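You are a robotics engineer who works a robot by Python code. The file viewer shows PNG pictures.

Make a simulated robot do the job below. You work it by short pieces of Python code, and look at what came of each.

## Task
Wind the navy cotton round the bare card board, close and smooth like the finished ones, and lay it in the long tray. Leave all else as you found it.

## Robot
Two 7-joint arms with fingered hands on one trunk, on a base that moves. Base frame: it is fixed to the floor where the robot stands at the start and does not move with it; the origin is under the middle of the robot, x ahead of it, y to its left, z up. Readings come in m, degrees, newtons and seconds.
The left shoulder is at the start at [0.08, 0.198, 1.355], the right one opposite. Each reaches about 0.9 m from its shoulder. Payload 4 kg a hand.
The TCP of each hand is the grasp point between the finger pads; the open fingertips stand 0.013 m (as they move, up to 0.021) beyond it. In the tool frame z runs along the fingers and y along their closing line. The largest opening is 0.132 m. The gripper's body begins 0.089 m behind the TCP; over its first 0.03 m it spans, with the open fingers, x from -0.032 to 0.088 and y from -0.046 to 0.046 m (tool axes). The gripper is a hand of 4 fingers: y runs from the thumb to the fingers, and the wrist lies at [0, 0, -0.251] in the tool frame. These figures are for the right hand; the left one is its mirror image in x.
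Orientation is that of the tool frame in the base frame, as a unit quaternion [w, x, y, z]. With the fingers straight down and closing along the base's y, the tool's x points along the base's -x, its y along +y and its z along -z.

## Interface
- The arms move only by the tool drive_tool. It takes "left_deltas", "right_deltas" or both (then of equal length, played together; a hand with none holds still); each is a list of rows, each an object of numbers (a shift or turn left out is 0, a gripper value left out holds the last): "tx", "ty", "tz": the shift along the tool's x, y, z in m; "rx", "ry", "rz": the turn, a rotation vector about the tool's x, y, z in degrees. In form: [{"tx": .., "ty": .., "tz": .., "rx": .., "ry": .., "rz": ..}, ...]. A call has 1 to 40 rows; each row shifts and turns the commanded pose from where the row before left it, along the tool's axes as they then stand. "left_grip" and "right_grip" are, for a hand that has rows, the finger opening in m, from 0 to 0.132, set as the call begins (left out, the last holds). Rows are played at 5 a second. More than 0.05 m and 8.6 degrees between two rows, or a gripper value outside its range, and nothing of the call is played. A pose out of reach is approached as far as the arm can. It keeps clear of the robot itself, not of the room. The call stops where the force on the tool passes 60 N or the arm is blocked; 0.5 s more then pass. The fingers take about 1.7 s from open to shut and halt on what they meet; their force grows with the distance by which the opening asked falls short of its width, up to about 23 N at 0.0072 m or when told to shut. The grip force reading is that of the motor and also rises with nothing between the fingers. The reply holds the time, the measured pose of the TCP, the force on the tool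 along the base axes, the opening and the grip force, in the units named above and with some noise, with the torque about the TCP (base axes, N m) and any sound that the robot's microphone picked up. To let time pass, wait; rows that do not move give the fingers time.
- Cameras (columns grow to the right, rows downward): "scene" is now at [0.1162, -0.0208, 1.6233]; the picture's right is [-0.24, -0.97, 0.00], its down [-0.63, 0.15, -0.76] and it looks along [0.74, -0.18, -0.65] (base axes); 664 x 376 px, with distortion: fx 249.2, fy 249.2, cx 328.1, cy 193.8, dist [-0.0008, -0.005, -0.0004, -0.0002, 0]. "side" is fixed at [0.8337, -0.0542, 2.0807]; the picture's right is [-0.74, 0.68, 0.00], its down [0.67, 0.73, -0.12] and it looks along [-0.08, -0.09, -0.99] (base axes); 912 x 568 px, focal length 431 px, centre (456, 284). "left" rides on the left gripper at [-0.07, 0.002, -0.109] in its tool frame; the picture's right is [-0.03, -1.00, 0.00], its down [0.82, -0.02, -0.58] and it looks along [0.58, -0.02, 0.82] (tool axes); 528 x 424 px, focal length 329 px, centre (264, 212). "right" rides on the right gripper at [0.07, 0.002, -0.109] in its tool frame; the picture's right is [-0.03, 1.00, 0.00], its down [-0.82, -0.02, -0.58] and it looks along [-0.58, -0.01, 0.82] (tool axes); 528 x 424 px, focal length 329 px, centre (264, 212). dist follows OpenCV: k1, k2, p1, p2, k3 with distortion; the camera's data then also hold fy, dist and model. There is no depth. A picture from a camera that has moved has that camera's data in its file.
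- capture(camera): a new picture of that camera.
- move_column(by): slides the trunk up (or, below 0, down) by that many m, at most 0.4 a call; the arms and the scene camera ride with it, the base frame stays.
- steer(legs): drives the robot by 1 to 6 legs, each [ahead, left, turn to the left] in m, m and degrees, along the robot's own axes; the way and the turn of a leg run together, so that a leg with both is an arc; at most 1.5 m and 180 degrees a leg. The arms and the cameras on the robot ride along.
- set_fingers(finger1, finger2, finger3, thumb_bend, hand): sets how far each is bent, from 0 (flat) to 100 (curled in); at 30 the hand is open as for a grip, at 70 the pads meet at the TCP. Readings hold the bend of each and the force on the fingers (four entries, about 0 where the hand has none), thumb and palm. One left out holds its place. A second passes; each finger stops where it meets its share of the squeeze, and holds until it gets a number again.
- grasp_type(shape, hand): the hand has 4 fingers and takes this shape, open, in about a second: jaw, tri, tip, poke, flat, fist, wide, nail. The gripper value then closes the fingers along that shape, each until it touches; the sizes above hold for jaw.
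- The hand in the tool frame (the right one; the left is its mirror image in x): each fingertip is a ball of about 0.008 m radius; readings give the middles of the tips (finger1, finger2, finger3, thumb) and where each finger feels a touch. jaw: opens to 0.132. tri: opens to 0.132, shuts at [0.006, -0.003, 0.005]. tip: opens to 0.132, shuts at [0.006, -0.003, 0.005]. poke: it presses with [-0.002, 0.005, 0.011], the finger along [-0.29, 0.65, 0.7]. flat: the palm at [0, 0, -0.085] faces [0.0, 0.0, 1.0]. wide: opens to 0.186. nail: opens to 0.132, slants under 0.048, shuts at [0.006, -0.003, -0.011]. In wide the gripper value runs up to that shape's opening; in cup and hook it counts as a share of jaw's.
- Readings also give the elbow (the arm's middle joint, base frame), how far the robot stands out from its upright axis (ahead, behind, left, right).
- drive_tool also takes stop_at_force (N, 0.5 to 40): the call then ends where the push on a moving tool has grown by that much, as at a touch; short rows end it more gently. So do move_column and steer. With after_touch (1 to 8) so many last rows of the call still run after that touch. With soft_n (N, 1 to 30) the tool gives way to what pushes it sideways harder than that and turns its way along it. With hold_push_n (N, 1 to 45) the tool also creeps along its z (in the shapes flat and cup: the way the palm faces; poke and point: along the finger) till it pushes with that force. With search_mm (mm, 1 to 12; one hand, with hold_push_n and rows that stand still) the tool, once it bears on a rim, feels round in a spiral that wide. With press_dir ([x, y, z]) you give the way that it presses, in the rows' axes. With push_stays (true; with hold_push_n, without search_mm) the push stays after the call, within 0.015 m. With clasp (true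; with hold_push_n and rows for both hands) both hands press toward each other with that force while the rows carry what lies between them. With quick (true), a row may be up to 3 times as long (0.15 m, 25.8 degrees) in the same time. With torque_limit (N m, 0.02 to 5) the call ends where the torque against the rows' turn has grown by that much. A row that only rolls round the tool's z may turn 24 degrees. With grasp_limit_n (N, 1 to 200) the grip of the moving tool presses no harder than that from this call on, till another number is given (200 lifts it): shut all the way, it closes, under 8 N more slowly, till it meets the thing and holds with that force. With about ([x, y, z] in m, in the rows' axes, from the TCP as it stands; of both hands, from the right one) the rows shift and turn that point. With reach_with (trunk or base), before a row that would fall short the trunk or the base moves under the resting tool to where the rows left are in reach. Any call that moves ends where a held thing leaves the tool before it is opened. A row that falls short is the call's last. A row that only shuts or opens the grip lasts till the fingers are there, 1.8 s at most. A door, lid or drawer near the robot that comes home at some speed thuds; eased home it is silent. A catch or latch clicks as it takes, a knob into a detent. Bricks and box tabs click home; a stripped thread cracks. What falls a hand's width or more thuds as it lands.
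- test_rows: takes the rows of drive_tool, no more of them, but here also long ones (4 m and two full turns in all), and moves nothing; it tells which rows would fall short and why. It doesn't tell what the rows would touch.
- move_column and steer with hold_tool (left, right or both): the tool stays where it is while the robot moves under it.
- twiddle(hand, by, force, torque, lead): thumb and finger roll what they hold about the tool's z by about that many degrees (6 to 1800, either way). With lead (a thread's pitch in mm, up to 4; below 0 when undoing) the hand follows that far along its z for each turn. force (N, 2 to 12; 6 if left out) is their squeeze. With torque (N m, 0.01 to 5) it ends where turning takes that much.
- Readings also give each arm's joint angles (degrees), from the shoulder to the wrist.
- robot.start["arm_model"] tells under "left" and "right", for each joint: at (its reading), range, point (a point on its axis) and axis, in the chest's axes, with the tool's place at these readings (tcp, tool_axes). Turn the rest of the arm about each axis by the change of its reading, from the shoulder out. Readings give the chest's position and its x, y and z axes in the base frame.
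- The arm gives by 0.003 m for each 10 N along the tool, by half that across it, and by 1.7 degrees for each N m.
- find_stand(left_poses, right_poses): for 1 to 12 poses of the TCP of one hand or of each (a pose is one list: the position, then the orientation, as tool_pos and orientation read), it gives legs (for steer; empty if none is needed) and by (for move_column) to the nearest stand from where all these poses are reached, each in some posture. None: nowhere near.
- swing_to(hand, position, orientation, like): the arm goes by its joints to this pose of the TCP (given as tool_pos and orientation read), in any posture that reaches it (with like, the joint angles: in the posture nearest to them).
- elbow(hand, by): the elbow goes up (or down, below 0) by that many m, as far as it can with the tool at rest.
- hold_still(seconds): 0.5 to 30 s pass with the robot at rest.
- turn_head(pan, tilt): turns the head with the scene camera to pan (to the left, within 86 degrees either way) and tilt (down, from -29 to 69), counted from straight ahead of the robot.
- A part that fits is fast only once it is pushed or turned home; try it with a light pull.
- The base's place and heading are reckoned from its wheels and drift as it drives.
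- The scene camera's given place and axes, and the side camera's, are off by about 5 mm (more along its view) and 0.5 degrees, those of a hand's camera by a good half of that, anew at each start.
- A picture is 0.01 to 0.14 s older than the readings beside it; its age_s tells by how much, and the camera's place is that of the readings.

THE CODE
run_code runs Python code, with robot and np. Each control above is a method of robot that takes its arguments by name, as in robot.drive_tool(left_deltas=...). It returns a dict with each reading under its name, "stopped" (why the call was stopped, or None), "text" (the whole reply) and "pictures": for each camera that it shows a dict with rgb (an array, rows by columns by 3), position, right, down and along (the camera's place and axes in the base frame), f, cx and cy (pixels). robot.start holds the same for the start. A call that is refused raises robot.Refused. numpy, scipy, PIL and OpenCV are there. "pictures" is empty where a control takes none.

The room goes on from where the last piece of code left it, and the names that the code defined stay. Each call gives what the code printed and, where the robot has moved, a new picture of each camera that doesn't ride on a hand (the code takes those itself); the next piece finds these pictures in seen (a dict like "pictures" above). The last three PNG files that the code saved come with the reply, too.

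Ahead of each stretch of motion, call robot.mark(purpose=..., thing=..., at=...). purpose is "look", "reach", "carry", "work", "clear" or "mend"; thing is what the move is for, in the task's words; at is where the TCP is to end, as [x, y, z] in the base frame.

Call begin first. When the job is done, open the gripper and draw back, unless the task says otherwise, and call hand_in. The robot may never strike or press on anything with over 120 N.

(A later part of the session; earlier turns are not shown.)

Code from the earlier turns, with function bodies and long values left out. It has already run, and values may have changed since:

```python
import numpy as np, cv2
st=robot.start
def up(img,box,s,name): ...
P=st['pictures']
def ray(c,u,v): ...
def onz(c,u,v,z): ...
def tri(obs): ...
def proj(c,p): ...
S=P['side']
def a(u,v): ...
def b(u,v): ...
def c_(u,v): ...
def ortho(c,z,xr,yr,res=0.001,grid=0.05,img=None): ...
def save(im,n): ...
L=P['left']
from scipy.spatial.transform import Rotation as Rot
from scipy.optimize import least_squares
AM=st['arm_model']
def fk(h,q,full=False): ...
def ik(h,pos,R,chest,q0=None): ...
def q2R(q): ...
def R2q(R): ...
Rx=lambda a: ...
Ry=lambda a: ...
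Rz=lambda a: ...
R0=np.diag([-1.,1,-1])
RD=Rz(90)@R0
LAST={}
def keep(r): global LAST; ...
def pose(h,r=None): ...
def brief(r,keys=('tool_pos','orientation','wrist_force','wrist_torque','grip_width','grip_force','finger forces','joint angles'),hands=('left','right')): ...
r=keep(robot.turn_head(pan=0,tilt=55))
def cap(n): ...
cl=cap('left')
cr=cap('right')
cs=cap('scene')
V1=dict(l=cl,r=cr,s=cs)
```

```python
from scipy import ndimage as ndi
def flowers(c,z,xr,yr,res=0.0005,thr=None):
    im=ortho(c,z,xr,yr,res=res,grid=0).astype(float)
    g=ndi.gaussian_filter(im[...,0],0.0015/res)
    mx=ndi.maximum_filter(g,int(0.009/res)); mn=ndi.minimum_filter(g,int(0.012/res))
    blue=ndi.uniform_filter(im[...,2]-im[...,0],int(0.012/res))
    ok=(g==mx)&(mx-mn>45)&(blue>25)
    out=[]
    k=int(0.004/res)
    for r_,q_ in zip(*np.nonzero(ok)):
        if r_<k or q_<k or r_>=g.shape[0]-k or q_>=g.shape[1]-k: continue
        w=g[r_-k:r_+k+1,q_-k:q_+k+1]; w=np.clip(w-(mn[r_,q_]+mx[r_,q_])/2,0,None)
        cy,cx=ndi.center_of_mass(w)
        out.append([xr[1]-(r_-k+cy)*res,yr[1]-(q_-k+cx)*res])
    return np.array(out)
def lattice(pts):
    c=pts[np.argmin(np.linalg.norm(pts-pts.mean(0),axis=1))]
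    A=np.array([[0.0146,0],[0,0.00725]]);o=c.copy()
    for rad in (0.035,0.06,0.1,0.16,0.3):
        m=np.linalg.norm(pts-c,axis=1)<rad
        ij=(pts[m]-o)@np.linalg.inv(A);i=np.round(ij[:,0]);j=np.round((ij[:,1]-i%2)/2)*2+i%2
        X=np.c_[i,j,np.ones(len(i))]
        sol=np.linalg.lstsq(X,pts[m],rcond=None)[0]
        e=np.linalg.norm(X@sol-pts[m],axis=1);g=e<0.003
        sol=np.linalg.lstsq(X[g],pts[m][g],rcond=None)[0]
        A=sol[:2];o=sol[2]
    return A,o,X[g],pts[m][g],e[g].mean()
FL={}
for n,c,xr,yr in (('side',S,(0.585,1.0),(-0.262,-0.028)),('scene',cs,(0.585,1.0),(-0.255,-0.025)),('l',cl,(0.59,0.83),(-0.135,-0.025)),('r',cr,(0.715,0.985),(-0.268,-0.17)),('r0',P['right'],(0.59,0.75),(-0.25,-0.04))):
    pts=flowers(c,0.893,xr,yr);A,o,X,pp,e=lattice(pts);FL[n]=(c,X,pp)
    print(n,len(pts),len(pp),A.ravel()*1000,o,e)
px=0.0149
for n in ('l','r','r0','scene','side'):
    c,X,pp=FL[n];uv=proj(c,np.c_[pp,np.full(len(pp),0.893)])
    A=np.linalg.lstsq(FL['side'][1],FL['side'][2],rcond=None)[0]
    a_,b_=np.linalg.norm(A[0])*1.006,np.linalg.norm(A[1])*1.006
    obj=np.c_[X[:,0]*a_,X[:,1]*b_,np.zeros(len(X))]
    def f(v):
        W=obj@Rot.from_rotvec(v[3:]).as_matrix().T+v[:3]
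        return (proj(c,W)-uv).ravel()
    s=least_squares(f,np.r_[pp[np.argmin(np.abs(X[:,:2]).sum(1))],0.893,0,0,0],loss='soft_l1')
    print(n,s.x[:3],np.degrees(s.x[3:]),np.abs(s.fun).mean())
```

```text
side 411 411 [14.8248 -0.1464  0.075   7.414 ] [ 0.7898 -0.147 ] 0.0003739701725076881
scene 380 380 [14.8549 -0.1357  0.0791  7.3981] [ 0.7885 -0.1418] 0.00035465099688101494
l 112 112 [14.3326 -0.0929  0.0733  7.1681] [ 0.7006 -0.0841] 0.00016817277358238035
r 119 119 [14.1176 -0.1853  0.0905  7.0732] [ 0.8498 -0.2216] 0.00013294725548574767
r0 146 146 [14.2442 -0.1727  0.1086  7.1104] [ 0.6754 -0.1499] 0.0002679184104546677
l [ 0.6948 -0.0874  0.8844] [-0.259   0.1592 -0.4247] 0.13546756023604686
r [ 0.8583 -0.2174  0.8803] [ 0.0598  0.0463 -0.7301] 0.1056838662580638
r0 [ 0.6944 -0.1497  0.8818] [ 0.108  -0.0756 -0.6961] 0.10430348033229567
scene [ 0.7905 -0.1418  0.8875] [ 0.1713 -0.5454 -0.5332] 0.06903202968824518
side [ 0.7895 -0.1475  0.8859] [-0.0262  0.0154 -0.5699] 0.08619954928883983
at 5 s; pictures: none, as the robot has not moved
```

```python
from scipy.spatial.transform import Slerp
from scipy.interpolate import CubicSpline, PchipInterpolator
ZT=0.882
def rows_from(p0,Rm0,poses):
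    rows=[];p,R=p0,Rm0
    for pn,Rn in poses:
        t=R.T@(pn-p);rv=np.degrees(Rot.from_matrix(R.T@Rn).as_rotvec())
        rows.append(dict(tx=float(t[0]),ty=float(t[1]),tz=float(t[2]),rx=float(rv[0]),ry=float(rv[1]),rz=float(rv[2])))
        p,R=pn,Rn
    return rows
def ease(n,a=0.25):
    t=(np.arange(n)+0.5)/n; v=np.minimum(1,np.minimum(t,1-t)/a); v=v*0.85+0.15
    return np.cumsum(v)/v.sum()
def path(p0,Rm0,way,n,knots=None):
    # way: list of (pos,R); smooth path through them
    ps=np.array([p0]+[w[0] for w in way],float);Rs=Rot.from_matrix(np.array([Rm0]+[w[1] for w in way]))
    if knots is None:
        d=np.linalg.norm(np.diff(ps,axis=0),axis=1)+1e-6
        an=np.array([(Rs[i].inv()*Rs[i+1]).magnitude() for i in range(len(way))])
        d=np.maximum(d,an*0.3); knots=np.r_[0,np.cumsum(d)]/d.sum()
    s=np.clip(ease(n),0,1)
    pp=PchipInterpolator(knots,ps)(s);RR=Slerp(knots,Rs)(s).as_matrix()
    return list(zip(pp,RR))
def rmax(rows):
    return max(np.linalg.norm([r['tx'],r['ty'],r['tz']]) for r in rows),max(np.linalg.norm([r['rx'],r['ry'],r['rz']]) for r in rows)
def plan(ways,n,knots=None):
    kw={}
    for h,w in ways.items():
        p0,Rm0=pose(h); kw[h+'_deltas']=rows_from(p0,Rm0,path(p0,Rm0,w,n,knots))
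    return kw
def go(ways,n,knots=None,**opt):
    kw=plan(ways,n,knots); return keep(robot.drive_tool(**kw,**opt))
def test(ways,n,knots=None):
    kw=plan(ways,n,knots); print([rmax(v) for v in kw.values()]); print(robot.test_rows(**kw)['text'])
RB=Rz(1.3)@RD
w={'left':[(np.array([1.040,0.188,0.965]),RB)]}
test(w,16)
test({'left':[(np.array([1.040,0.188,0.965]),RB),(np.array([1.047,0.188,0.90]),RB)]},20)
```

```text
[(np.float64(0.026487631230702045), np.float64(7.236954997454327))]
every row is in reach
left fingertips at the last pose, as now bent (base frame): [[0.966, 0.205, 0.961], [0.966, 0.169, 0.961], [1.114, 0.172, 0.961], [1.114, 0.208, 0.961]]
[(np.float64(0.03394009104144623), np.float64(6.582329460441876))]
every row is in reach
left fingertips at the last pose, as now bent (base frame): [[0.973, 0.205, 0.896], [0.974, 0.169, 0.896], [1.122, 0.172, 0.896], [1.121, 0.208, 0.896]]
at 5 s; pictures: scene, side
```

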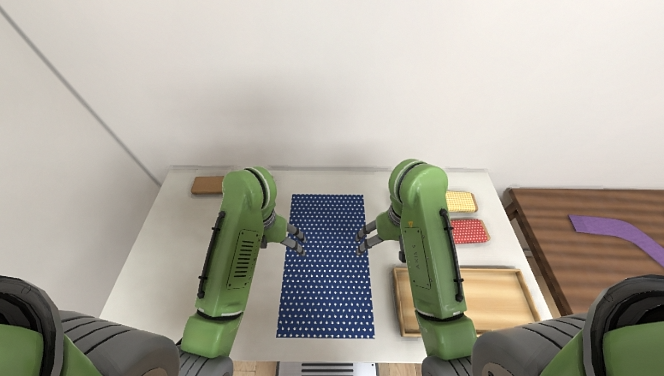

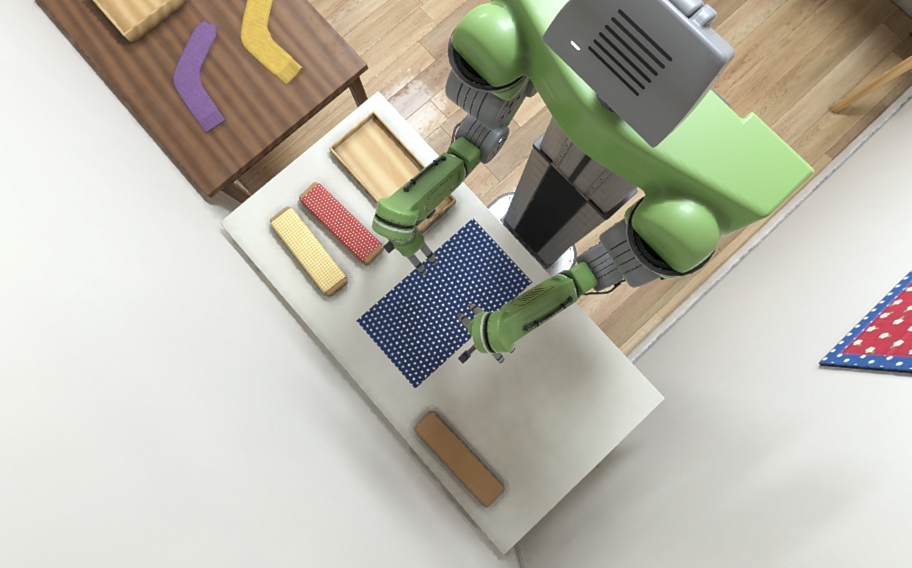

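```python
robot.mark(purpose='reach',thing='bare card board',at=[1.047,0.188,0.905])
r=go({'left':[(np.array([1.040,0.188,0.965]),RB)]},16,left_grip=0.10); brief(r); print(r['left_fingertips'], r['pictures'].keys())
cl=cap('left');cs=cap('scene');V2=dict(l=cl,s=cs)
save(cv2.resize(cl['rgb'],None,fx=2,fy=2,interpolation=cv2.INTER_CUBIC),'a.png')
save(np.hstack([ortho(c,0.90,(0.96,1.16),(0.0,0.38),res=0.0005,grid=0.02) for c in (cl,S)]),'b.png')
```

```text
t 8.7 stopped None base [0.4112, -0.1453, 0.3] chest [0.4122, -0.1452, 1.3567] out [0.708, 0.275, 0.427, 0.279]
  left {'tool_pos': [1.0405, 0.1892, 0.9666], 'orientation': [-0.001, 0.715, -0.699, 0.001], 'wrist_force': [-0.6, -0.1, 0.7], 'wrist_torque': [-0.02, 0.0, 0.07], 'grip_width': 0.0976, 'grip_force': 0.1, 'finger forces': [0.1, 0.0, 0.0, 0.0, 0.0, 0.0], 'joint angles': [13.8, 33.4, 32.4, 38.1, 132.9, 130.4, -59.8]}
  right {'tool_pos': [0.7656, -0.2984, 1.0128], 'orientation': [-0.001, -0.001, 1.0, -0.001], 'wrist_force': [0.5, -0.4, 0.4], 'wrist_torque': [0.01, -0.04, -0.01], 'grip_width': 0.132, 'grip_force': 0.0, 'finger forces': [0.0, 0.1, 0.0, 0.1, 0.0, 0.1], 'joint angles': [-9.0, -56.1, 93.9, 80.3, 105.9, 163.7, 24.9]}
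[[-0.0185, 0.0584, 0.005], [0.0174, 0.0575, 0.0055], [0.0184, -0.0577, 0.0048], [-0.0179, -0.058, 0.004]] dict_keys([])
at 9 s; pictures: scene, side, a.png, b.png
```

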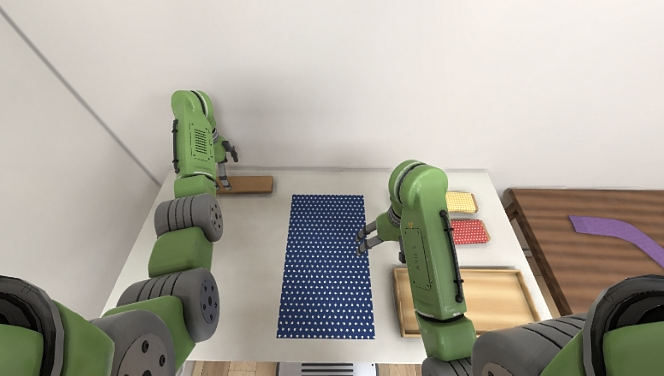

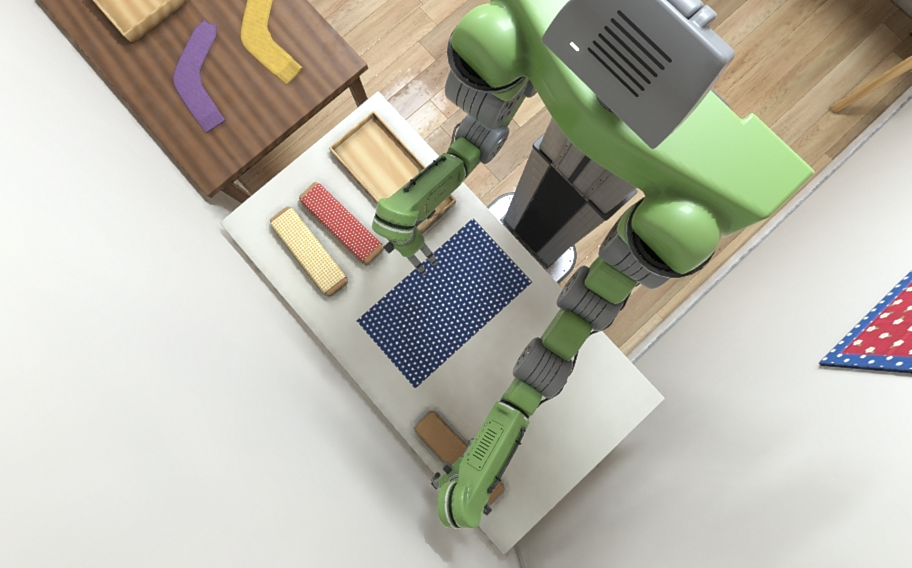

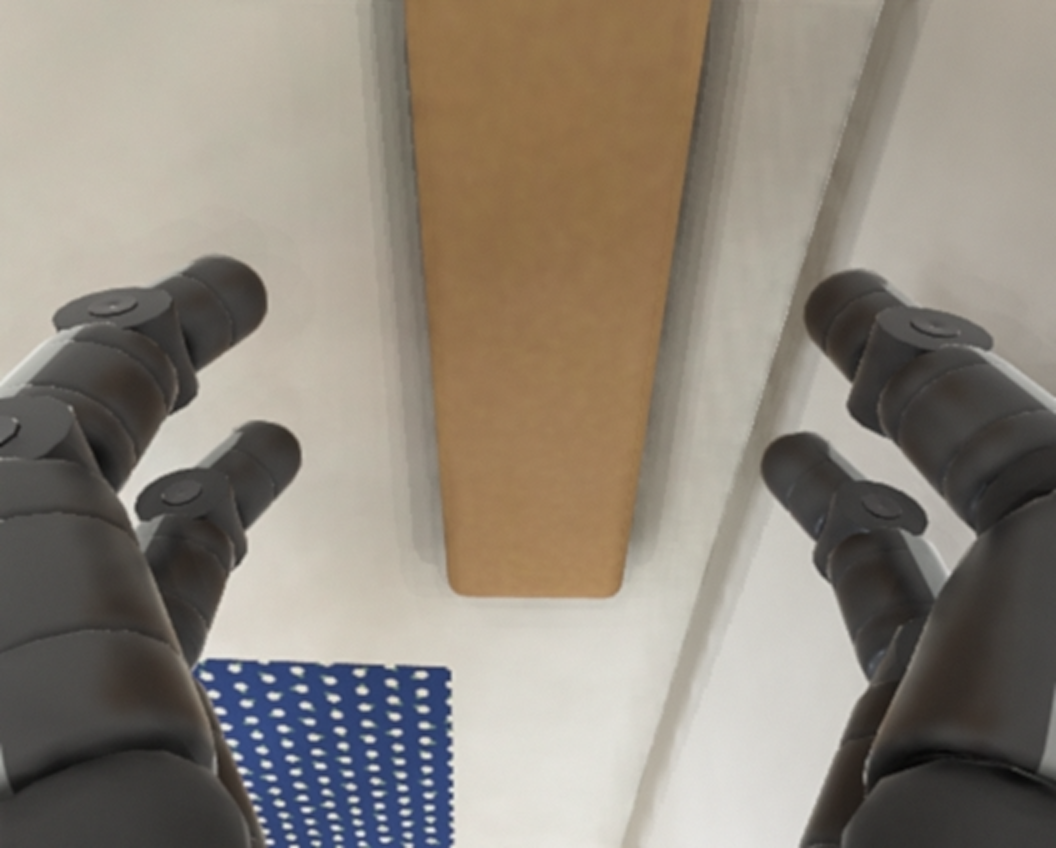

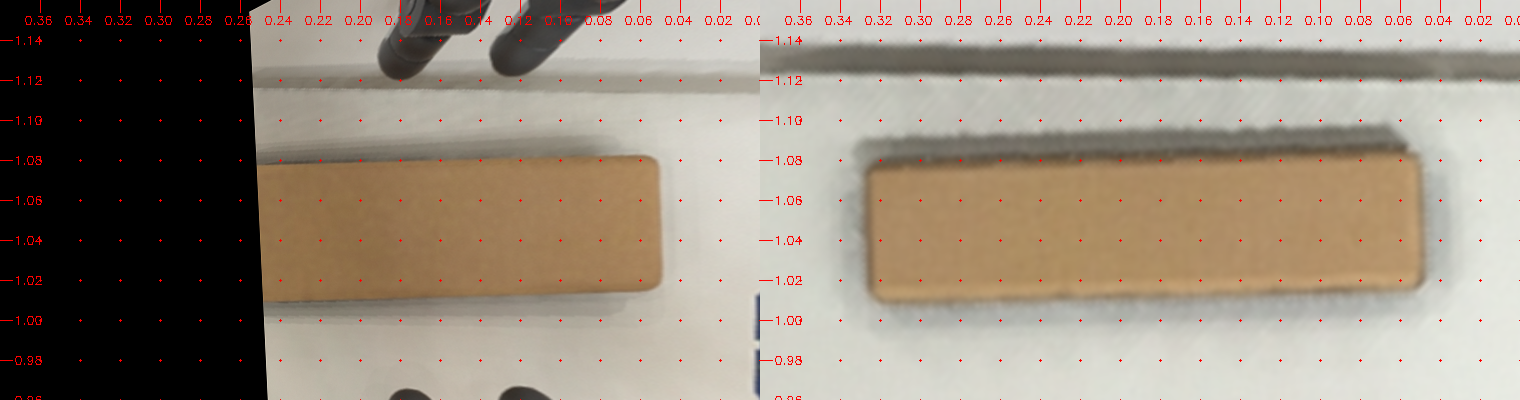

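```python
RB=Rz(1.5)@RD
r=go({'left':[(np.array([1.045,0.1885,0.899]),RB)]},7,left_grip=0.092); brief(r,hands=['left'])
cl=cap('left');V3=dict(l=cl)
r=keep(robot.drive_tool(left_deltas=[{}],left_grip=0.0,grasp_limit_n=12)); brief(r,hands=['left']); print(r['text'])
cl2=cap('left');V3['l2']=cl2
save(np.hstack([cv2.resize(c['rgb'],None,fx=1.5,fy=1.5,interpolation=cv2.INTER_CUBIC) for c in (cl,cl2)]),'a.png')
```

```text
t 10.5 stopped None base [0.4112, -0.1453, 0.3] chest [0.4124, -0.1452, 1.3567] out [0.713, 0.275, 0.427, 0.279]
  left {'tool_pos': [1.0459, 0.1885, 0.8973], 'orientation': [0.001, 0.717, -0.697, 0.0], 'wrist_force': [0.3, -0.5, 0.6], 'wrist_torque': [-0.02, -0.03, 0.01], 'grip_width': 0.0873, 'grip_force': 0.1, 'finger forces': [0.0, 0.0, 0.0, 0.0, 0.1, 0.0], 'joint angles': [13.6, 37.9, 19.8, 36.5, 141.7, 115.5, -50.4]}
t 12.4 stopped None base [0.4112, -0.1453, 0.3] chest [0.4121, -0.1452, 1.3567] out [0.709, 0.275, 0.427, 0.279]
  left {'tool_pos': [1.0456, 0.1886, 0.8974], 'orientation': [0.001, 0.717, -0.697, 0.001], 'wrist_force': [0.2, 0.3, 0.6], 'wrist_torque': [0.0, 0.01, 0.01], 'grip_width': 0.0647, 'grip_force': 12.2, 'finger forces': [10.8, 10.6, 10.8, 0.0, 10.5, 0.0], 'joint angles': [13.6, 37.8, 19.9, 36.6, 141.7, 115.6, -50.4]}
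  left_touch [[-0.0179, 0.0341, 0.0047], [0.018, 0.0341, 0.0052], [0.0181, -0.0358, 0.005], [-0.0176, -0.0364, 0.0051]]
time_s: 12.4
left_tool_pos: [1.0456, 0.1886, 0.8974]
left_orientation: [0.001, 0.717, -0.697, 0.001]
left_wrist_force: [0.2, 0.3, 0.6]
left_mean force: [-0.02, -0.03, 0.03]
left_wrist_torque: [0.0, 0.01, 0.01]
left_grip_width: 0.0647
left_grip_force: 12.2
left_shape: jaw
left_bend: [51.0, 51.0, 50.0, 50.0]
left_finger forces: [10.8, 10.6, 10.8, 0.0, 10.5, 0.0]
left_fingertips: [[-0.0177, 0.0396, 0.0049], [0.0181, 0.0404, 0.0057], [0.0187, -0.0412, 0.0049], [-0.0179, -0.0408, 0.0051]]
left_touch: [[-0.0179, 0.0341, 0.0047], [0.018, 0.0341, 0.0052], [0.0181, -0.0358, 0.005], [-0.0176, -0.0364, 0.0051]]
left_joint angles: [13.6, 37.8, 19.9, 36.6, 141.7, 115.6, -50.4]
left_elbow: [0.7451, 0.1137, 1.1656]
right_tool_pos: [0.7655, -0.2985, 1.0128]
right_orientation: [-0.001, -0.001, 1.0, -0.001]
right_wrist_force: [0.6, -0.4, 0.8]
right_mean force: [0.06, 0.02, 0.0]
right_wrist_torque: [-0.01, 0.0, 0.01]
right_grip_width: 0.132
right_grip_force: 0.1
right_shape: jaw
right_bend: [30.0, 30.0, 30.0, 30.0]
right_finger forces: [0.0, 0.1, 0.0, 0.0, 0.1, 0.0]
right_fingertips: [[0.0173, 0.074, 0.0055], [-0.018, 0.0738, 0.0052], [-0.018, -0.074, 0.0048], [0.0182, -0.074, 0.0051]]
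right_joint angles: [-9.0, -56.2, 93.9, 80.3, 105.9, 163.7, 24.9]
right_elbow: [0.4815, -0.3445, 1.1543]
left joints allow a turn about the tool's z of: [130.0, -220.0]
trunk travel left (down, up): [-0.765, 0.075]
robot x, y, heading: [0.4112, -0.1453, 0.3]
stands out: [0.709, 0.275, 0.427, 0.279]
chest position: [0.4121, -0.1452, 1.3567]
chest axes: [[1.0, 0.0016, -0.0022], [-0.0016, 1.0, -0.0005], [0.0022, 0.0005, 1.0]]
head pan, tilt: [0.0, 54.9]
at 12 s; pictures: scene, side, a.png
```

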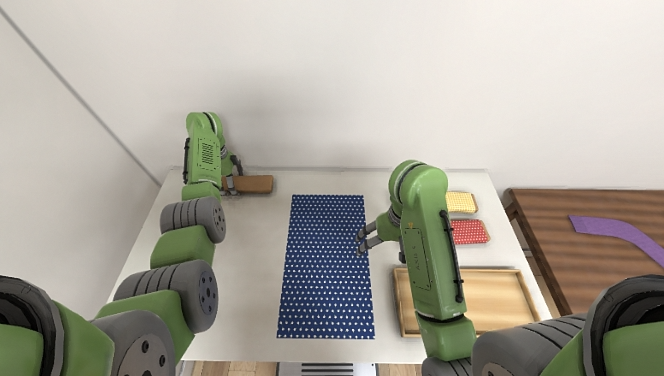

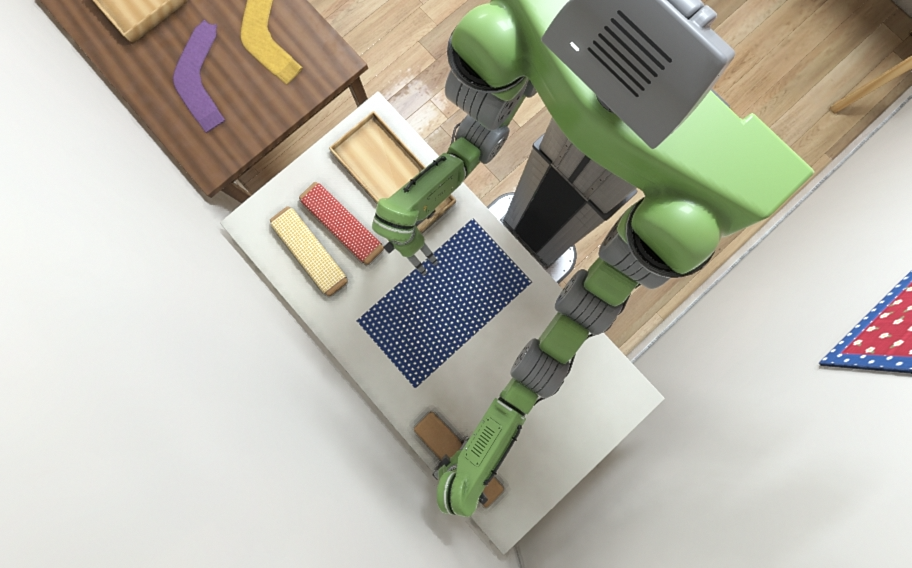

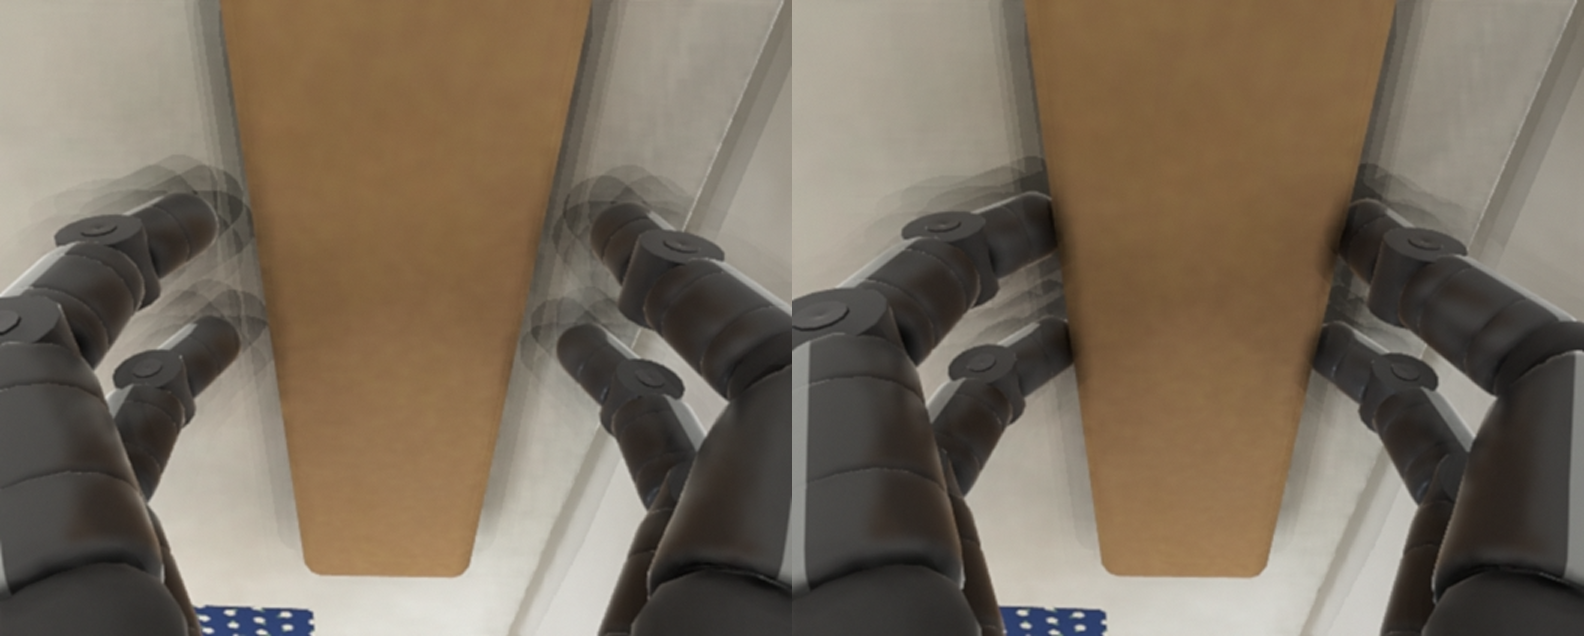

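```python
def edge_scan(c,p_from,p_to,chan,n=200):
    t=np.linspace(0,1,n)[:,None];W=np.array(p_from)*(1-t)+np.array(p_to)*t
    uv=proj(c,W).astype(np.float32)
    v=cv2.remap(c['rgb'].astype(np.float32),uv[:,0][None],uv[:,1][None],cv2.INTER_LINEAR)[0]
    s=chan(v);lo,hi=np.median(s[:n//6]),np.median(s[-n//6:]);s=(s-lo)/(hi-lo)
    k=np.clip(s,0,1);i=n-k.sum()
    return W[0]+(W[-1]-W[0])*(i-0.5)/(n-1)
brown=lambda v:(v[:,0]-v[:,2])/(v.sum(1)+1)
for z in (0.892,0.896,0.900,0.904):
    o=[]
    for c in (V2['l'],V3['l']):
        ws=[edge_scan(c,[1.068,y,z],[1.092,y,z],brown)[0]-edge_scan(c,[1.024,y,z],[1.0,y,z],brown)[0] for y in (0.09,0.11,0.23,0.245)]
        o.append((np.round(ws,4),round(edge_scan(c,[1.048,0.07,z],[1.048,0.03,z],brown)[1],4)))
    print(z,o)
print('side ends',[edge_scan(S,[1.045,a_,0.9],[1.045,b_,0.9],brown)[1] for a_,b_ in ((0.07,0.03),(0.31,0.35))])
blue=lambda v:(v[:,2]-v[:,0])/(v.sum(1)+1)
def navy_mask(rgb):
    v=rgb.astype(float);return ((v[...,2]-v[...,0])/(v.sum(-1)+1)>0.08)
def cloth_rect(c,z,xr,yr,res=0.0005):
    im=ortho(c,z,xr,yr,res=res,grid=0);m=navy_mask(im)
    m=ndi.binary_closing(np.pad(m,30),np.ones((25,25)))[30:-30,30:-30]
    lab,n=ndi.label(m);m=lab==(1+np.argmax(ndi.sum(m,lab,range(1,n+1))))
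    return m
for n,c in (('side',S),('scene',V2['s']),('l',V1['l']),('r0',P['right']),('r',V1['r'])):
    m=cloth_rect(c,0.883,(0.54,1.06),(-0.30,0.02));o=[]
    for y in (-0.05,-0.12,-0.24):
        q=int((0.02-y)/0.0005);rr=np.nonzero(m[:,q])[0]
        if len(rr): o.append((y,round(1.06-rr.max()*0.0005,4),round(1.06-rr.min()*0.0005,4)))
    for x in (0.62,0.70,0.75,0.95):
        q=int((1.06-x)/0.0005);rr=np.nonzero(m[q])[0]
        if len(rr): o.append((x,round(0.02-rr.min()*0.0005,4),round(0.02-rr.max()*0.0005,4)))
    print(n,[tuple(float(a) for a in t) for t in o])
```

```text
0.892 [(array([0.072 , 0.0723, 0.0723, 0.0722]), np.float64(0.0409)), (array([0.073 , 0.0731, 0.0737, 0.0734]), np.float64(0.0346))]
0.896 [(array([0.0706, 0.0707, 0.0707, 0.0707]), np.float64(0.0452)), (array([0.0706, 0.0709, 0.071 , 0.071 ]), np.float64(0.0396))]
0.9 [(array([0.069 , 0.0694, 0.0692, 0.0692]), np.float64(0.0498)), (array([0.0679, 0.0687, 0.0688, 0.0688]), np.float64(0.0474))]
0.904 [(array([0.0675, 0.0677, 0.0676, 0.0677]), np.float64(0.0546)), (array([0.0653, 0.0661, 0.0665, 0.0663]), np.float64(0.0551))]
side ends [np.float64(0.04918989325288552), np.float64(0.32767332450828357)]
side [(-0.05, 0.5785, 1.013), (-0.12, 0.578, 1.012), (-0.24, 0.5765, 1.011), (0.62, -0.021, -0.2665), (0.7, -0.0215, -0.267), (0.75, -0.022, -0.2675), (0.95, -0.0245, -0.27)]
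scene [(-0.05, 0.579, 1.017), (-0.12, 0.5785, 1.017), (-0.24, 0.5765, 1.0155), (0.62, -0.0145, -0.2615), (0.7, -0.015, -0.262), (0.75, -0.0155, -0.262), (0.95, -0.0175, -0.2645)]
l [(-0.05, 0.5705, 0.832), (-0.12, 0.5695, 0.834), (0.62, -0.021, -0.1595), (0.7, -0.0215, -0.163), (0.75, -0.0215, -0.193)]
r0 [(-0.05, 0.572, 0.849), (-0.12, 0.571, 0.8265), (-0.24, 0.5685, 0.8155), (0.62, -0.024, -0.2685), (0.7, -0.025, -0.2695), (0.75, -0.0255, -0.2695)]
r [(-0.12, 0.757, 0.8265), (-0.24, 0.708, 1.0015), (0.75, -0.121, -0.27), (0.95, -0.146, -0.272)]
at 12 s; pictures: none, as the robot has not moved
```

```python
RC=Rz(-0.55)@RD
robot.mark(purpose='carry',thing='bare card board',at=[0.697,-0.143,0.899])
w={'left':[(np.array([1.035,0.18,0.935]),RB),(np.array([0.965,0.02,0.945]),Rz(0.5)@RD),(np.array([0.908,-0.143,0.93]),RC)]}
kw=plan(w,16,knots=[0,0.16,0.58,1]);print(rmax(kw['left_deltas']));t=robot.test_rows(**kw)['text'];print(t)
if t.startswith('every'):
    r=keep(robot.drive_tool(**kw));brief(r,hands=['left'])
    r=keep(robot.steer(legs=[[-0.21,0,0]]));brief(r)
    cl=cap('left');cs=cap('scene');sd=cap('side');cr=cap('right');V4=dict(l=cl,s=cs,d=sd,r=cr)
    save(np.hstack([cv2.resize(c['rgb'],None,fx=1.5,fy=1.5,interpolation=cv2.INTER_CUBIC) for c in (cl,cr)]),'a.png')
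    save(np.hstack([ortho(c,0.883,(0.52,0.85),(-0.35,0.05),res=0.0008) for c in (cl,cs,sd)]),'b.png')
```

```text
(np.float64(0.04062535210384617), np.float64(0.19841269841272097))
every row is in reach
left fingertips at the last pose, as now bent (base frame): [[0.867, -0.125, 0.926], [0.866, -0.161, 0.925], [0.947, -0.162, 0.925], [0.947, -0.126, 0.926]]
t 16.7 stopped None base [0.4112, -0.1453, 0.3] chest [0.41, -0.1449, 1.3555] out [0.57, 0.275, 0.287, 0.28]
  left {'tool_pos': [0.9057, -0.1433, 0.9299], 'orientation': [0.002, -0.703, 0.711, 0.002], 'wrist_force': [0.4, -0.2, -1.9], 'wrist_torque': [0.0, -0.01, 0.05], 'grip_width': 0.0648, 'grip_force': 11.6, 'finger forces': [10.7, 10.8, 11.2, 0.0, 10.4, 0.0], 'joint angles': [-25.4, 4.5, 44.3, 62.6, 122.2, 144.8, -33.0]}
  left_touch [[-0.0182, 0.0341, 0.005], [0.0181, 0.0344, 0.0045], [0.0186, -0.0358, 0.0057], [-0.0183, -0.0352, 0.0047]]
t 18.9 stopped None base [0.1976, -0.1451, 0.0] chest [0.1989, -0.148, 1.3572] out [0.568, 0.275, 0.288, 0.28]
  left {'tool_pos': [0.6957, -0.1452, 0.9314], 'orientation': [0.002, -0.703, 0.711, 0.001], 'wrist_force': [1.1, 0.4, -0.8], 'wrist_torque': [0.0, -0.03, 0.01], 'grip_width': 0.0648, 'grip_force': 12.3, 'finger forces': [10.7, 10.8, 11.1, 0.0, 10.3, 0.1], 'joint angles': [-25.4, 4.5, 44.2, 62.6, 122.2, 144.8, -33.0]}
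  right {'tool_pos': [0.5545, -0.3005, 1.0128], 'orientation': [0.0, -0.001, 1.0, -0.001], 'wrist_force': [0.6, -0.4, -0.5], 'wrist_torque': [0.03, -0.01, 0.01], 'grip_width': 0.132, 'grip_force': 0.0, 'finger forces': [0.0, 0.0, 0.1, 0.0, 0.0, 0.1], 'joint angles': [-8.9, -55.9, 93.9, 80.1, 106.0, 163.7, 24.9]}
  left_touch [[-0.0177, 0.0337, 0.0052], [0.0177, 0.0332, 0.0056], [0.0181, -0.0363, 0.0054], [-0.0182, -0.0354, 0.0048]]
at 19 s; pictures: scene, side, a.png, b.png
```

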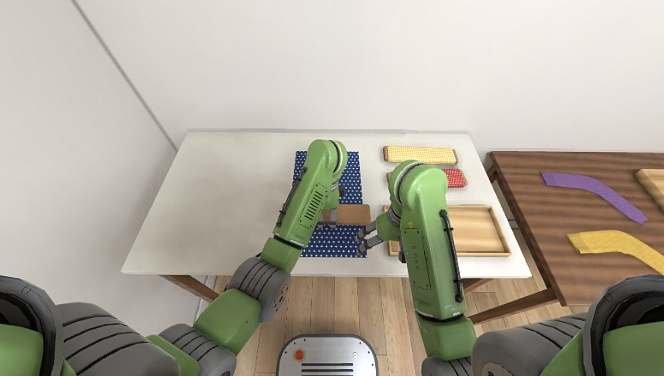

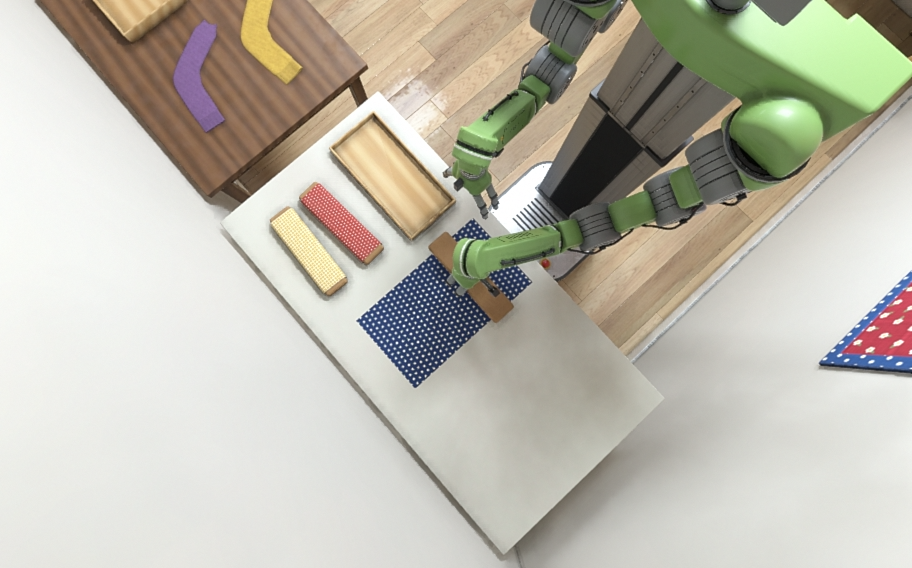

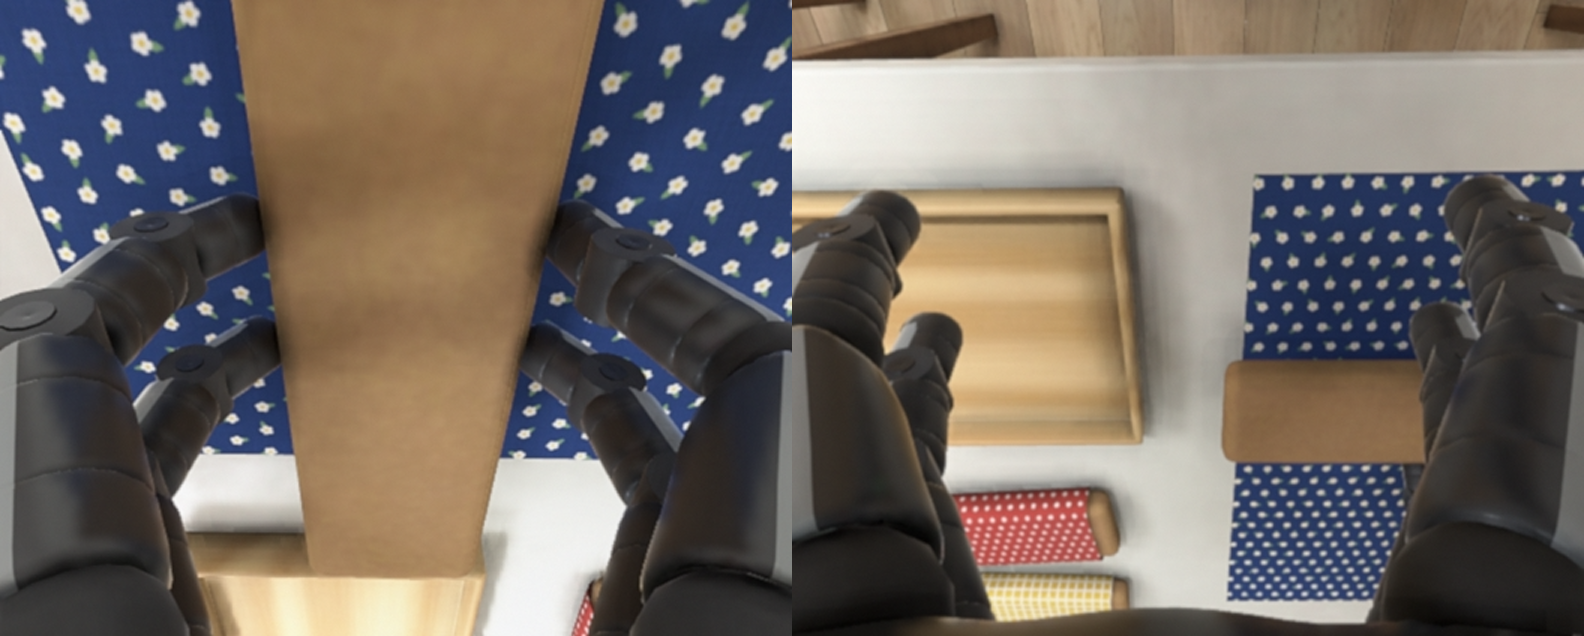

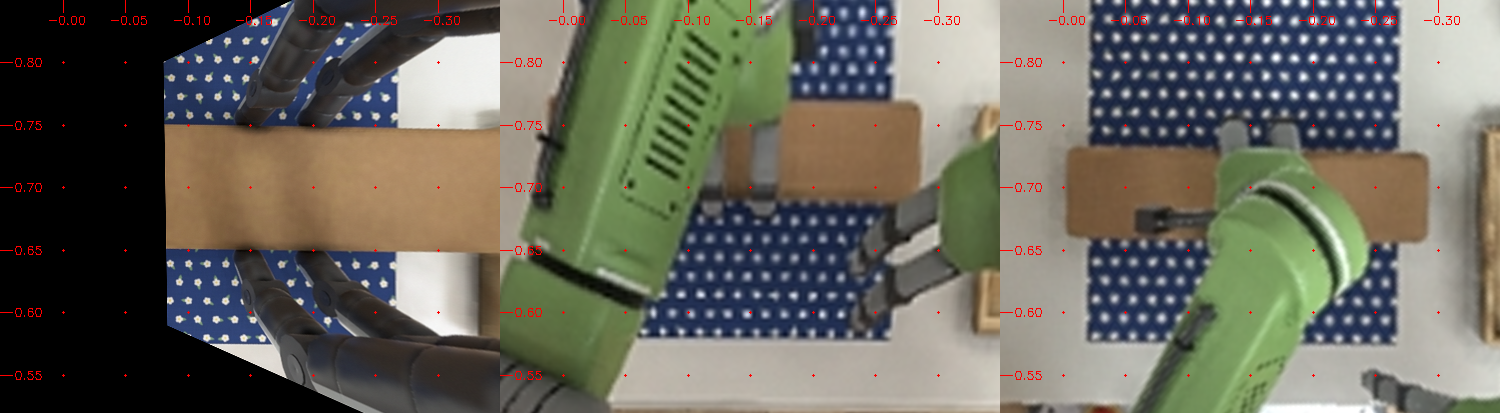

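```python
zb=0.9314-0.005+0.005
for n,c in (('side',V4['d']),('r',V4['r'])):
    print(n,'ends',[round(edge_scan(c,[x,a_,zb],[x,b_,zb],brown)[1],4) for x in (0.68,0.70,0.715) for a_,b_ in ((-0.272,-0.30),(-0.02,0.01))])
    print(n,'rear',[round(edge_scan(c,[0.675,y,zb],[0.645,y,zb],brown)[0],4) for y in (-0.012,-0.03,-0.05,-0.22,-0.25,-0.275)])
    print(n,'front',[round(edge_scan(c,[0.715,y,zb],[0.745,y,zb],brown)[0],4) for y in (-0.012,-0.03,-0.05,-0.22,-0.25,-0.275)])
for n in 'dslr':
    c=V4[n];m=cloth_rect(c,0.883,(0.54,0.655),(-0.30,0.02));o=[]
    for y in (-0.05,-0.12,-0.2,-0.24):
        q=int((0.02-y)/0.0005);rr=np.nonzero(m[:,q])[0]
        if len(rr): o.append((y,round(0.655-rr.max()*0.0005,4)))
    for x in (0.59,0.61,0.64):
        q=int((0.655-x)/0.0005);rr=np.nonzero(m[q])[0]
        if len(rr): o.append((x,round(0.02-rr.min()*0.0005,4),round(0.02-rr.max()*0.0005,4)))
    print(n,[tuple(float(a) for a in t) for t in o])
save(np.hstack([ortho(V4['r'],z,(0.52,1.05),(-0.35,-0.1),res=0.0006) for z in (0.882,zb)]),'a.png')
```

```text
side ends [np.float64(-0.2814), np.float64(-0.0048), np.float64(-0.2819), np.float64(-0.0051), np.float64(-0.2821), np.float64(-0.0054)]
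side rear [np.float64(0.6679), np.float64(0.6668), np.float64(0.6632), np.float64(0.6613), np.float64(0.6603), np.float64(0.6643)]
side front [np.float64(0.7358), np.float64(0.7382), np.float64(0.7374), np.float64(0.735), np.float64(0.7342), np.float64(0.7313)]
code11:6: RuntimeWarning: invalid value encountered in divide
  s=chan(v);lo,hi=np.median(s[:n//6]),np.median(s[-n//6:]);s=(s-lo)/(hi-lo)
r ends [np.float64(-0.2853), np.float64(nan), np.float64(-0.2855), np.float64(nan), np.float64(-0.2848), np.float64(nan)]
r rear [np.float64(nan), np.float64(nan), np.float64(nan), np.float64(0.6488), np.float64(0.6487), np.float64(0.6484)]
r front [np.float64(nan), np.float64(nan), np.float64(nan), np.float64(0.7312), np.float64(0.7275), np.float64(0.7258)]
d [(-0.05, 0.5785), (0.59, -0.021, -0.0895), (0.61, -0.021, -0.098), (0.64, -0.0215, -0.113)]
s [(-0.12, 0.581), (-0.2, 0.5805), (-0.24, 0.582), (0.59, -0.0655, -0.261), (0.61, -0.0775, -0.235), (0.64, -0.089, -0.2565)]
l [(-0.12, 0.5755), (0.59, -0.0835, -0.164), (0.61, -0.0835, -0.1485), (0.64, -0.083, -0.1395)]
r [(-0.12, 0.572), (-0.2, 0.571), (-0.24, 0.5705), (0.59, -0.1, -0.2685), (0.61, -0.091, -0.2685), (0.64, -0.143, -0.269)]
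at 19 s; pictures: a.png
```

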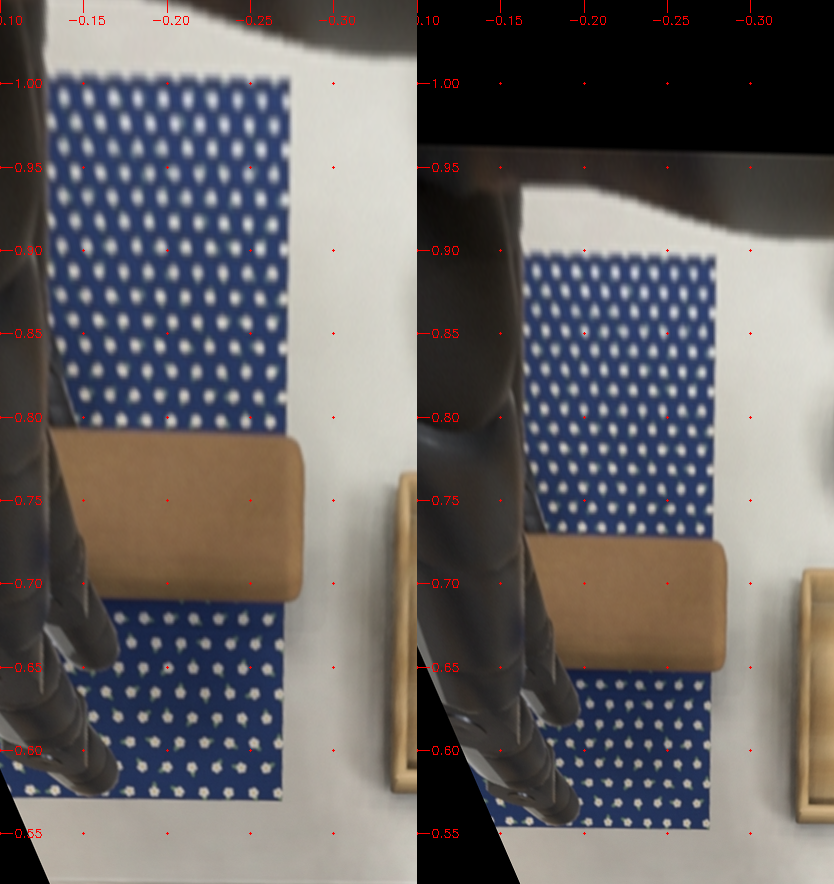

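```python
p0,Rm0=pose('left')
RC=Rz(0.25)@Rm0
zs=[0.926,0.921,0.916,0.911,0.907,0.904,0.9025,0.9015,0.9005,0.8997,0.899,0.8983,0.8976,0.8969,0.8962]
poses=[(np.array([p0[0],p0[1]-0.0008*min(1,(i+1)/4),z]),RC) for i,z in enumerate(zs)]
robot.mark(purpose='carry',thing='bare card board',at=[0.696,-0.146,0.899])
r=keep(robot.drive_tool(left_deltas=rows_from(p0,Rm0,poses),stop_at_force=1.5));print(r['text'])
```

```text
time_s: 22.2
left_tool_pos: [0.6968, -0.1468, 0.899]
left_orientation: [0.002, -0.703, 0.711, 0.002]
left_wrist_force: [-0.4, 0.0, -0.6]
left_wrist_torque: [-0.05, -0.01, 0.01]
left_grip_width: 0.0647
left_grip_force: 12.4
left_shape: jaw
left_bend: [51.0, 51.0, 50.0, 50.0]
left_finger forces: [11.1, 11.3, 11.7, 0.0, 10.5, 0.0]
left_fingertips: [[-0.0177, 0.0396, 0.0049], [0.0181, 0.0404, 0.0057], [0.0187, -0.0412, 0.0049], [-0.0179, -0.0408, 0.0051]]
left_touch: [[-0.0179, 0.0344, 0.0046], [0.0177, 0.0332, 0.0051], [0.0181, -0.0363, 0.005], [-0.018, -0.0364, 0.0055]]
left_joint angles: [-25.5, 5.8, 37.7, 64.1, 127.6, 137.6, -27.4]
left_elbow: [0.4227, -0.0163, 1.094]
right_tool_pos: [0.557, -0.2994, 1.0123]
right_orientation: [-0.001, -0.001, 1.0, -0.001]
right_wrist_force: [0.5, 0.3, -0.3]
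right_wrist_torque: [0.01, -0.01, 0.02]
right_grip_width: 0.132
right_grip_force: 0.0
right_shape: jaw
right_bend: [30.0, 30.0, 30.0, 30.0]
right_finger forces: [0.1, 0.0, 0.0, 0.0, 0.0, 0.0]
right_fingertips: [[0.0173, 0.074, 0.0055], [-0.018, 0.0738, 0.0052], [-0.018, -0.074, 0.0048], [0.0182, -0.074, 0.0051]]
right_joint angles: [-8.9, -56.0, 93.9, 80.1, 106.0, 163.7, 24.9]
right_elbow: [0.2736, -0.346, 1.1556]
left joints allow a turn about the tool's z of: [150.0, -210.0]
trunk travel left (down, up): [-0.766, 0.074]
robot x, y, heading: [0.1978, -0.1451, 0.0]
stands out: [0.57, 0.275, 0.288, 0.28]
chest position: [0.2015, -0.1478, 1.3574]
chest axes: [[1.0, 0.0018, -0.0017], [-0.0018, 1.0, 0.0005], [0.0017, -0.0005, 1.0]]
head pan, tilt: [0.0, 54.9]
stopped in row 14 (left hand): the force on the tool changed by as much as was asked; the commanded pose now lies on the row's line, as far along as the tool got
at 22 s; pictures: scene, side
```

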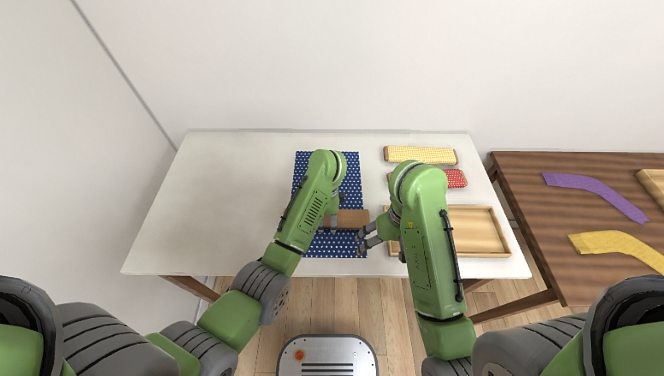

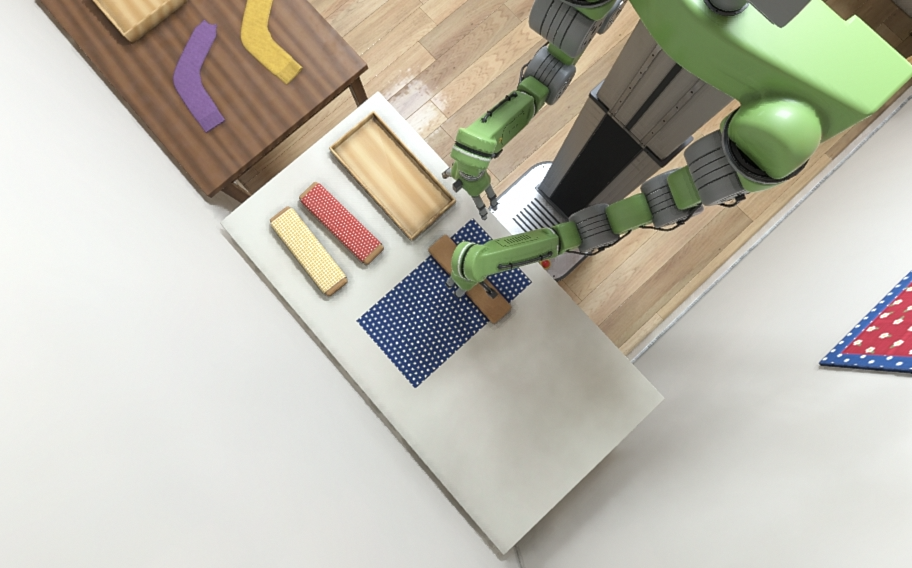

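```python
p0,Rm0=pose('left')
robot.mark(purpose='clear',thing='bare card board',at=[0.697,-0.146,0.935])
poses=[(p0,Rm0)]*3+path(p0,Rm0,[(p0+[0,0,0.036],Rm0)],4)
r=keep(robot.drive_tool(left_deltas=rows_from(p0,Rm0,poses),left_grip=0.086));brief(r,hands=['left'])
RC=Rz(-0.57)@RD
YC=-0.1455
w={'left':[(np.array([0.64,-0.095,0.94]),RC),(np.array([0.595,YC+0.084,0.915]),RC)],
   'right':[(np.array([0.575,-0.275,0.965]),Rz(-42)@RC),(np.array([0.5935,YC-0.084,0.915]),RC)]}
kw=plan(w,16,knots=[0,0.52,1]);print([rmax(v) for v in kw.values()]);t=robot.test_rows(**kw)['text'];print(t)
if t.startswith('every'):
    robot.mark(purpose='reach',thing='navy cotton',at=[0.595,YC+0.084,0.897])
    r=keep(robot.drive_tool(**kw,left_grip=0.028,right_grip=0.028));brief(r);print(r['left_fingertips'],r['right_fingertips'])
    cl=cap('left');cs=cap('scene');sd=cap('side');cr=cap('right');V5=dict(l=cl,s=cs,d=sd,r=cr)
    save(np.hstack([cv2.resize(c['rgb'],None,fx=1.5,fy=1.5,interpolation=cv2.INTER_CUBIC) for c in (cl,cr)]),'a.png')
    save(np.hstack([ortho(c,0.883,(0.52,0.76),(-0.32,0.03),res=0.0005,grid=0.02) for c in (cl,cr)]),'b.png')
```

```text
t 25.0 stopped None base [0.1978, -0.1451, 0.0] chest [0.2011, -0.1478, 1.3574] out [0.573, 0.275, 0.288, 0.28]
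  left {'tool_pos': [0.6987, -0.1452, 0.9336], 'orientation': [0.002, -0.703, 0.711, 0.001], 'wrist_force': [-0.9, -0.7, 0.4], 'wrist_torque': [0.02, 0.02, -0.01], 'grip_width': 0.0839, 'grip_force': 0.0, 'finger forces': [0.0, 0.0, 0.0, 0.1, 0.1, 0.0], 'joint angles': [-25.4, 4.5, 44.9, 62.4, 121.5, 145.7, -33.6]}
[(np.float64(0.012058141376780426), np.float64(0.04089882917374163)), (np.float64(0.011841938408889871), np.float64(7.2215613628145645))]
every row is in reach
left fingertips at the last pose, as now bent (base frame): [[0.542, -0.044, 0.911], [0.542, -0.08, 0.911], [0.643, -0.081, 0.911], [0.644, -0.045, 0.911]]
right fingertips at the last pose, as now bent (base frame): [[0.519, -0.247, 0.91], [0.519, -0.211, 0.91], [0.667, -0.213, 0.91], [0.667, -0.249, 0.91]]
t 29.4 stopped None base [0.1978, -0.1451, 0.0] chest [0.201, -0.1466, 1.3606] out [0.456, 0.275, 0.295, 0.304]
  left {'tool_pos': [0.5932, -0.0633, 0.9164], 'orientation': [0.002, -0.706, 0.708, -0.001], 'wrist_force': [1.0, 1.0, -0.1], 'wrist_torque': [0.0, -0.01, -0.02], 'grip_width': 0.0268, 'grip_force': 0.1, 'finger forces': [0.0, 0.0, 0.0, 0.0, 0.1, 0.0], 'joint angles': [-20.2, -27.7, 57.6, 82.8, 120.0, 147.7, -40.0]}
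  right {'tool_pos': [0.5919, -0.2308, 0.9151], 'orientation': [0.002, -0.704, 0.71, 0.0], 'wrist_force': [0.1, 0.2, 0.4], 'wrist_torque': [-0.02, 0.02, 0.01], 'grip_width': 0.0274, 'grip_force': 0.1, 'finger forces': [0.1, 0.1, 0.0, 0.0, 0.0, 0.0], 'joint angles': [-19.9, -38.5, 76.1, 68.5, 130.2, 134.2, -29.3]}
[[-0.0182, 0.0225, 0.0058], [0.0182, 0.0214, 0.0055], [0.018, -0.0212, 0.0056], [-0.0184, -0.0218, 0.0048]] [[0.0185, 0.0215, 0.0049], [-0.018, 0.0214, 0.0049], [-0.0183, -0.0219, 0.0056], [0.0179, -0.0219, 0.0054]]
at 29 s; pictures: scene, side, a.png, b.png
```

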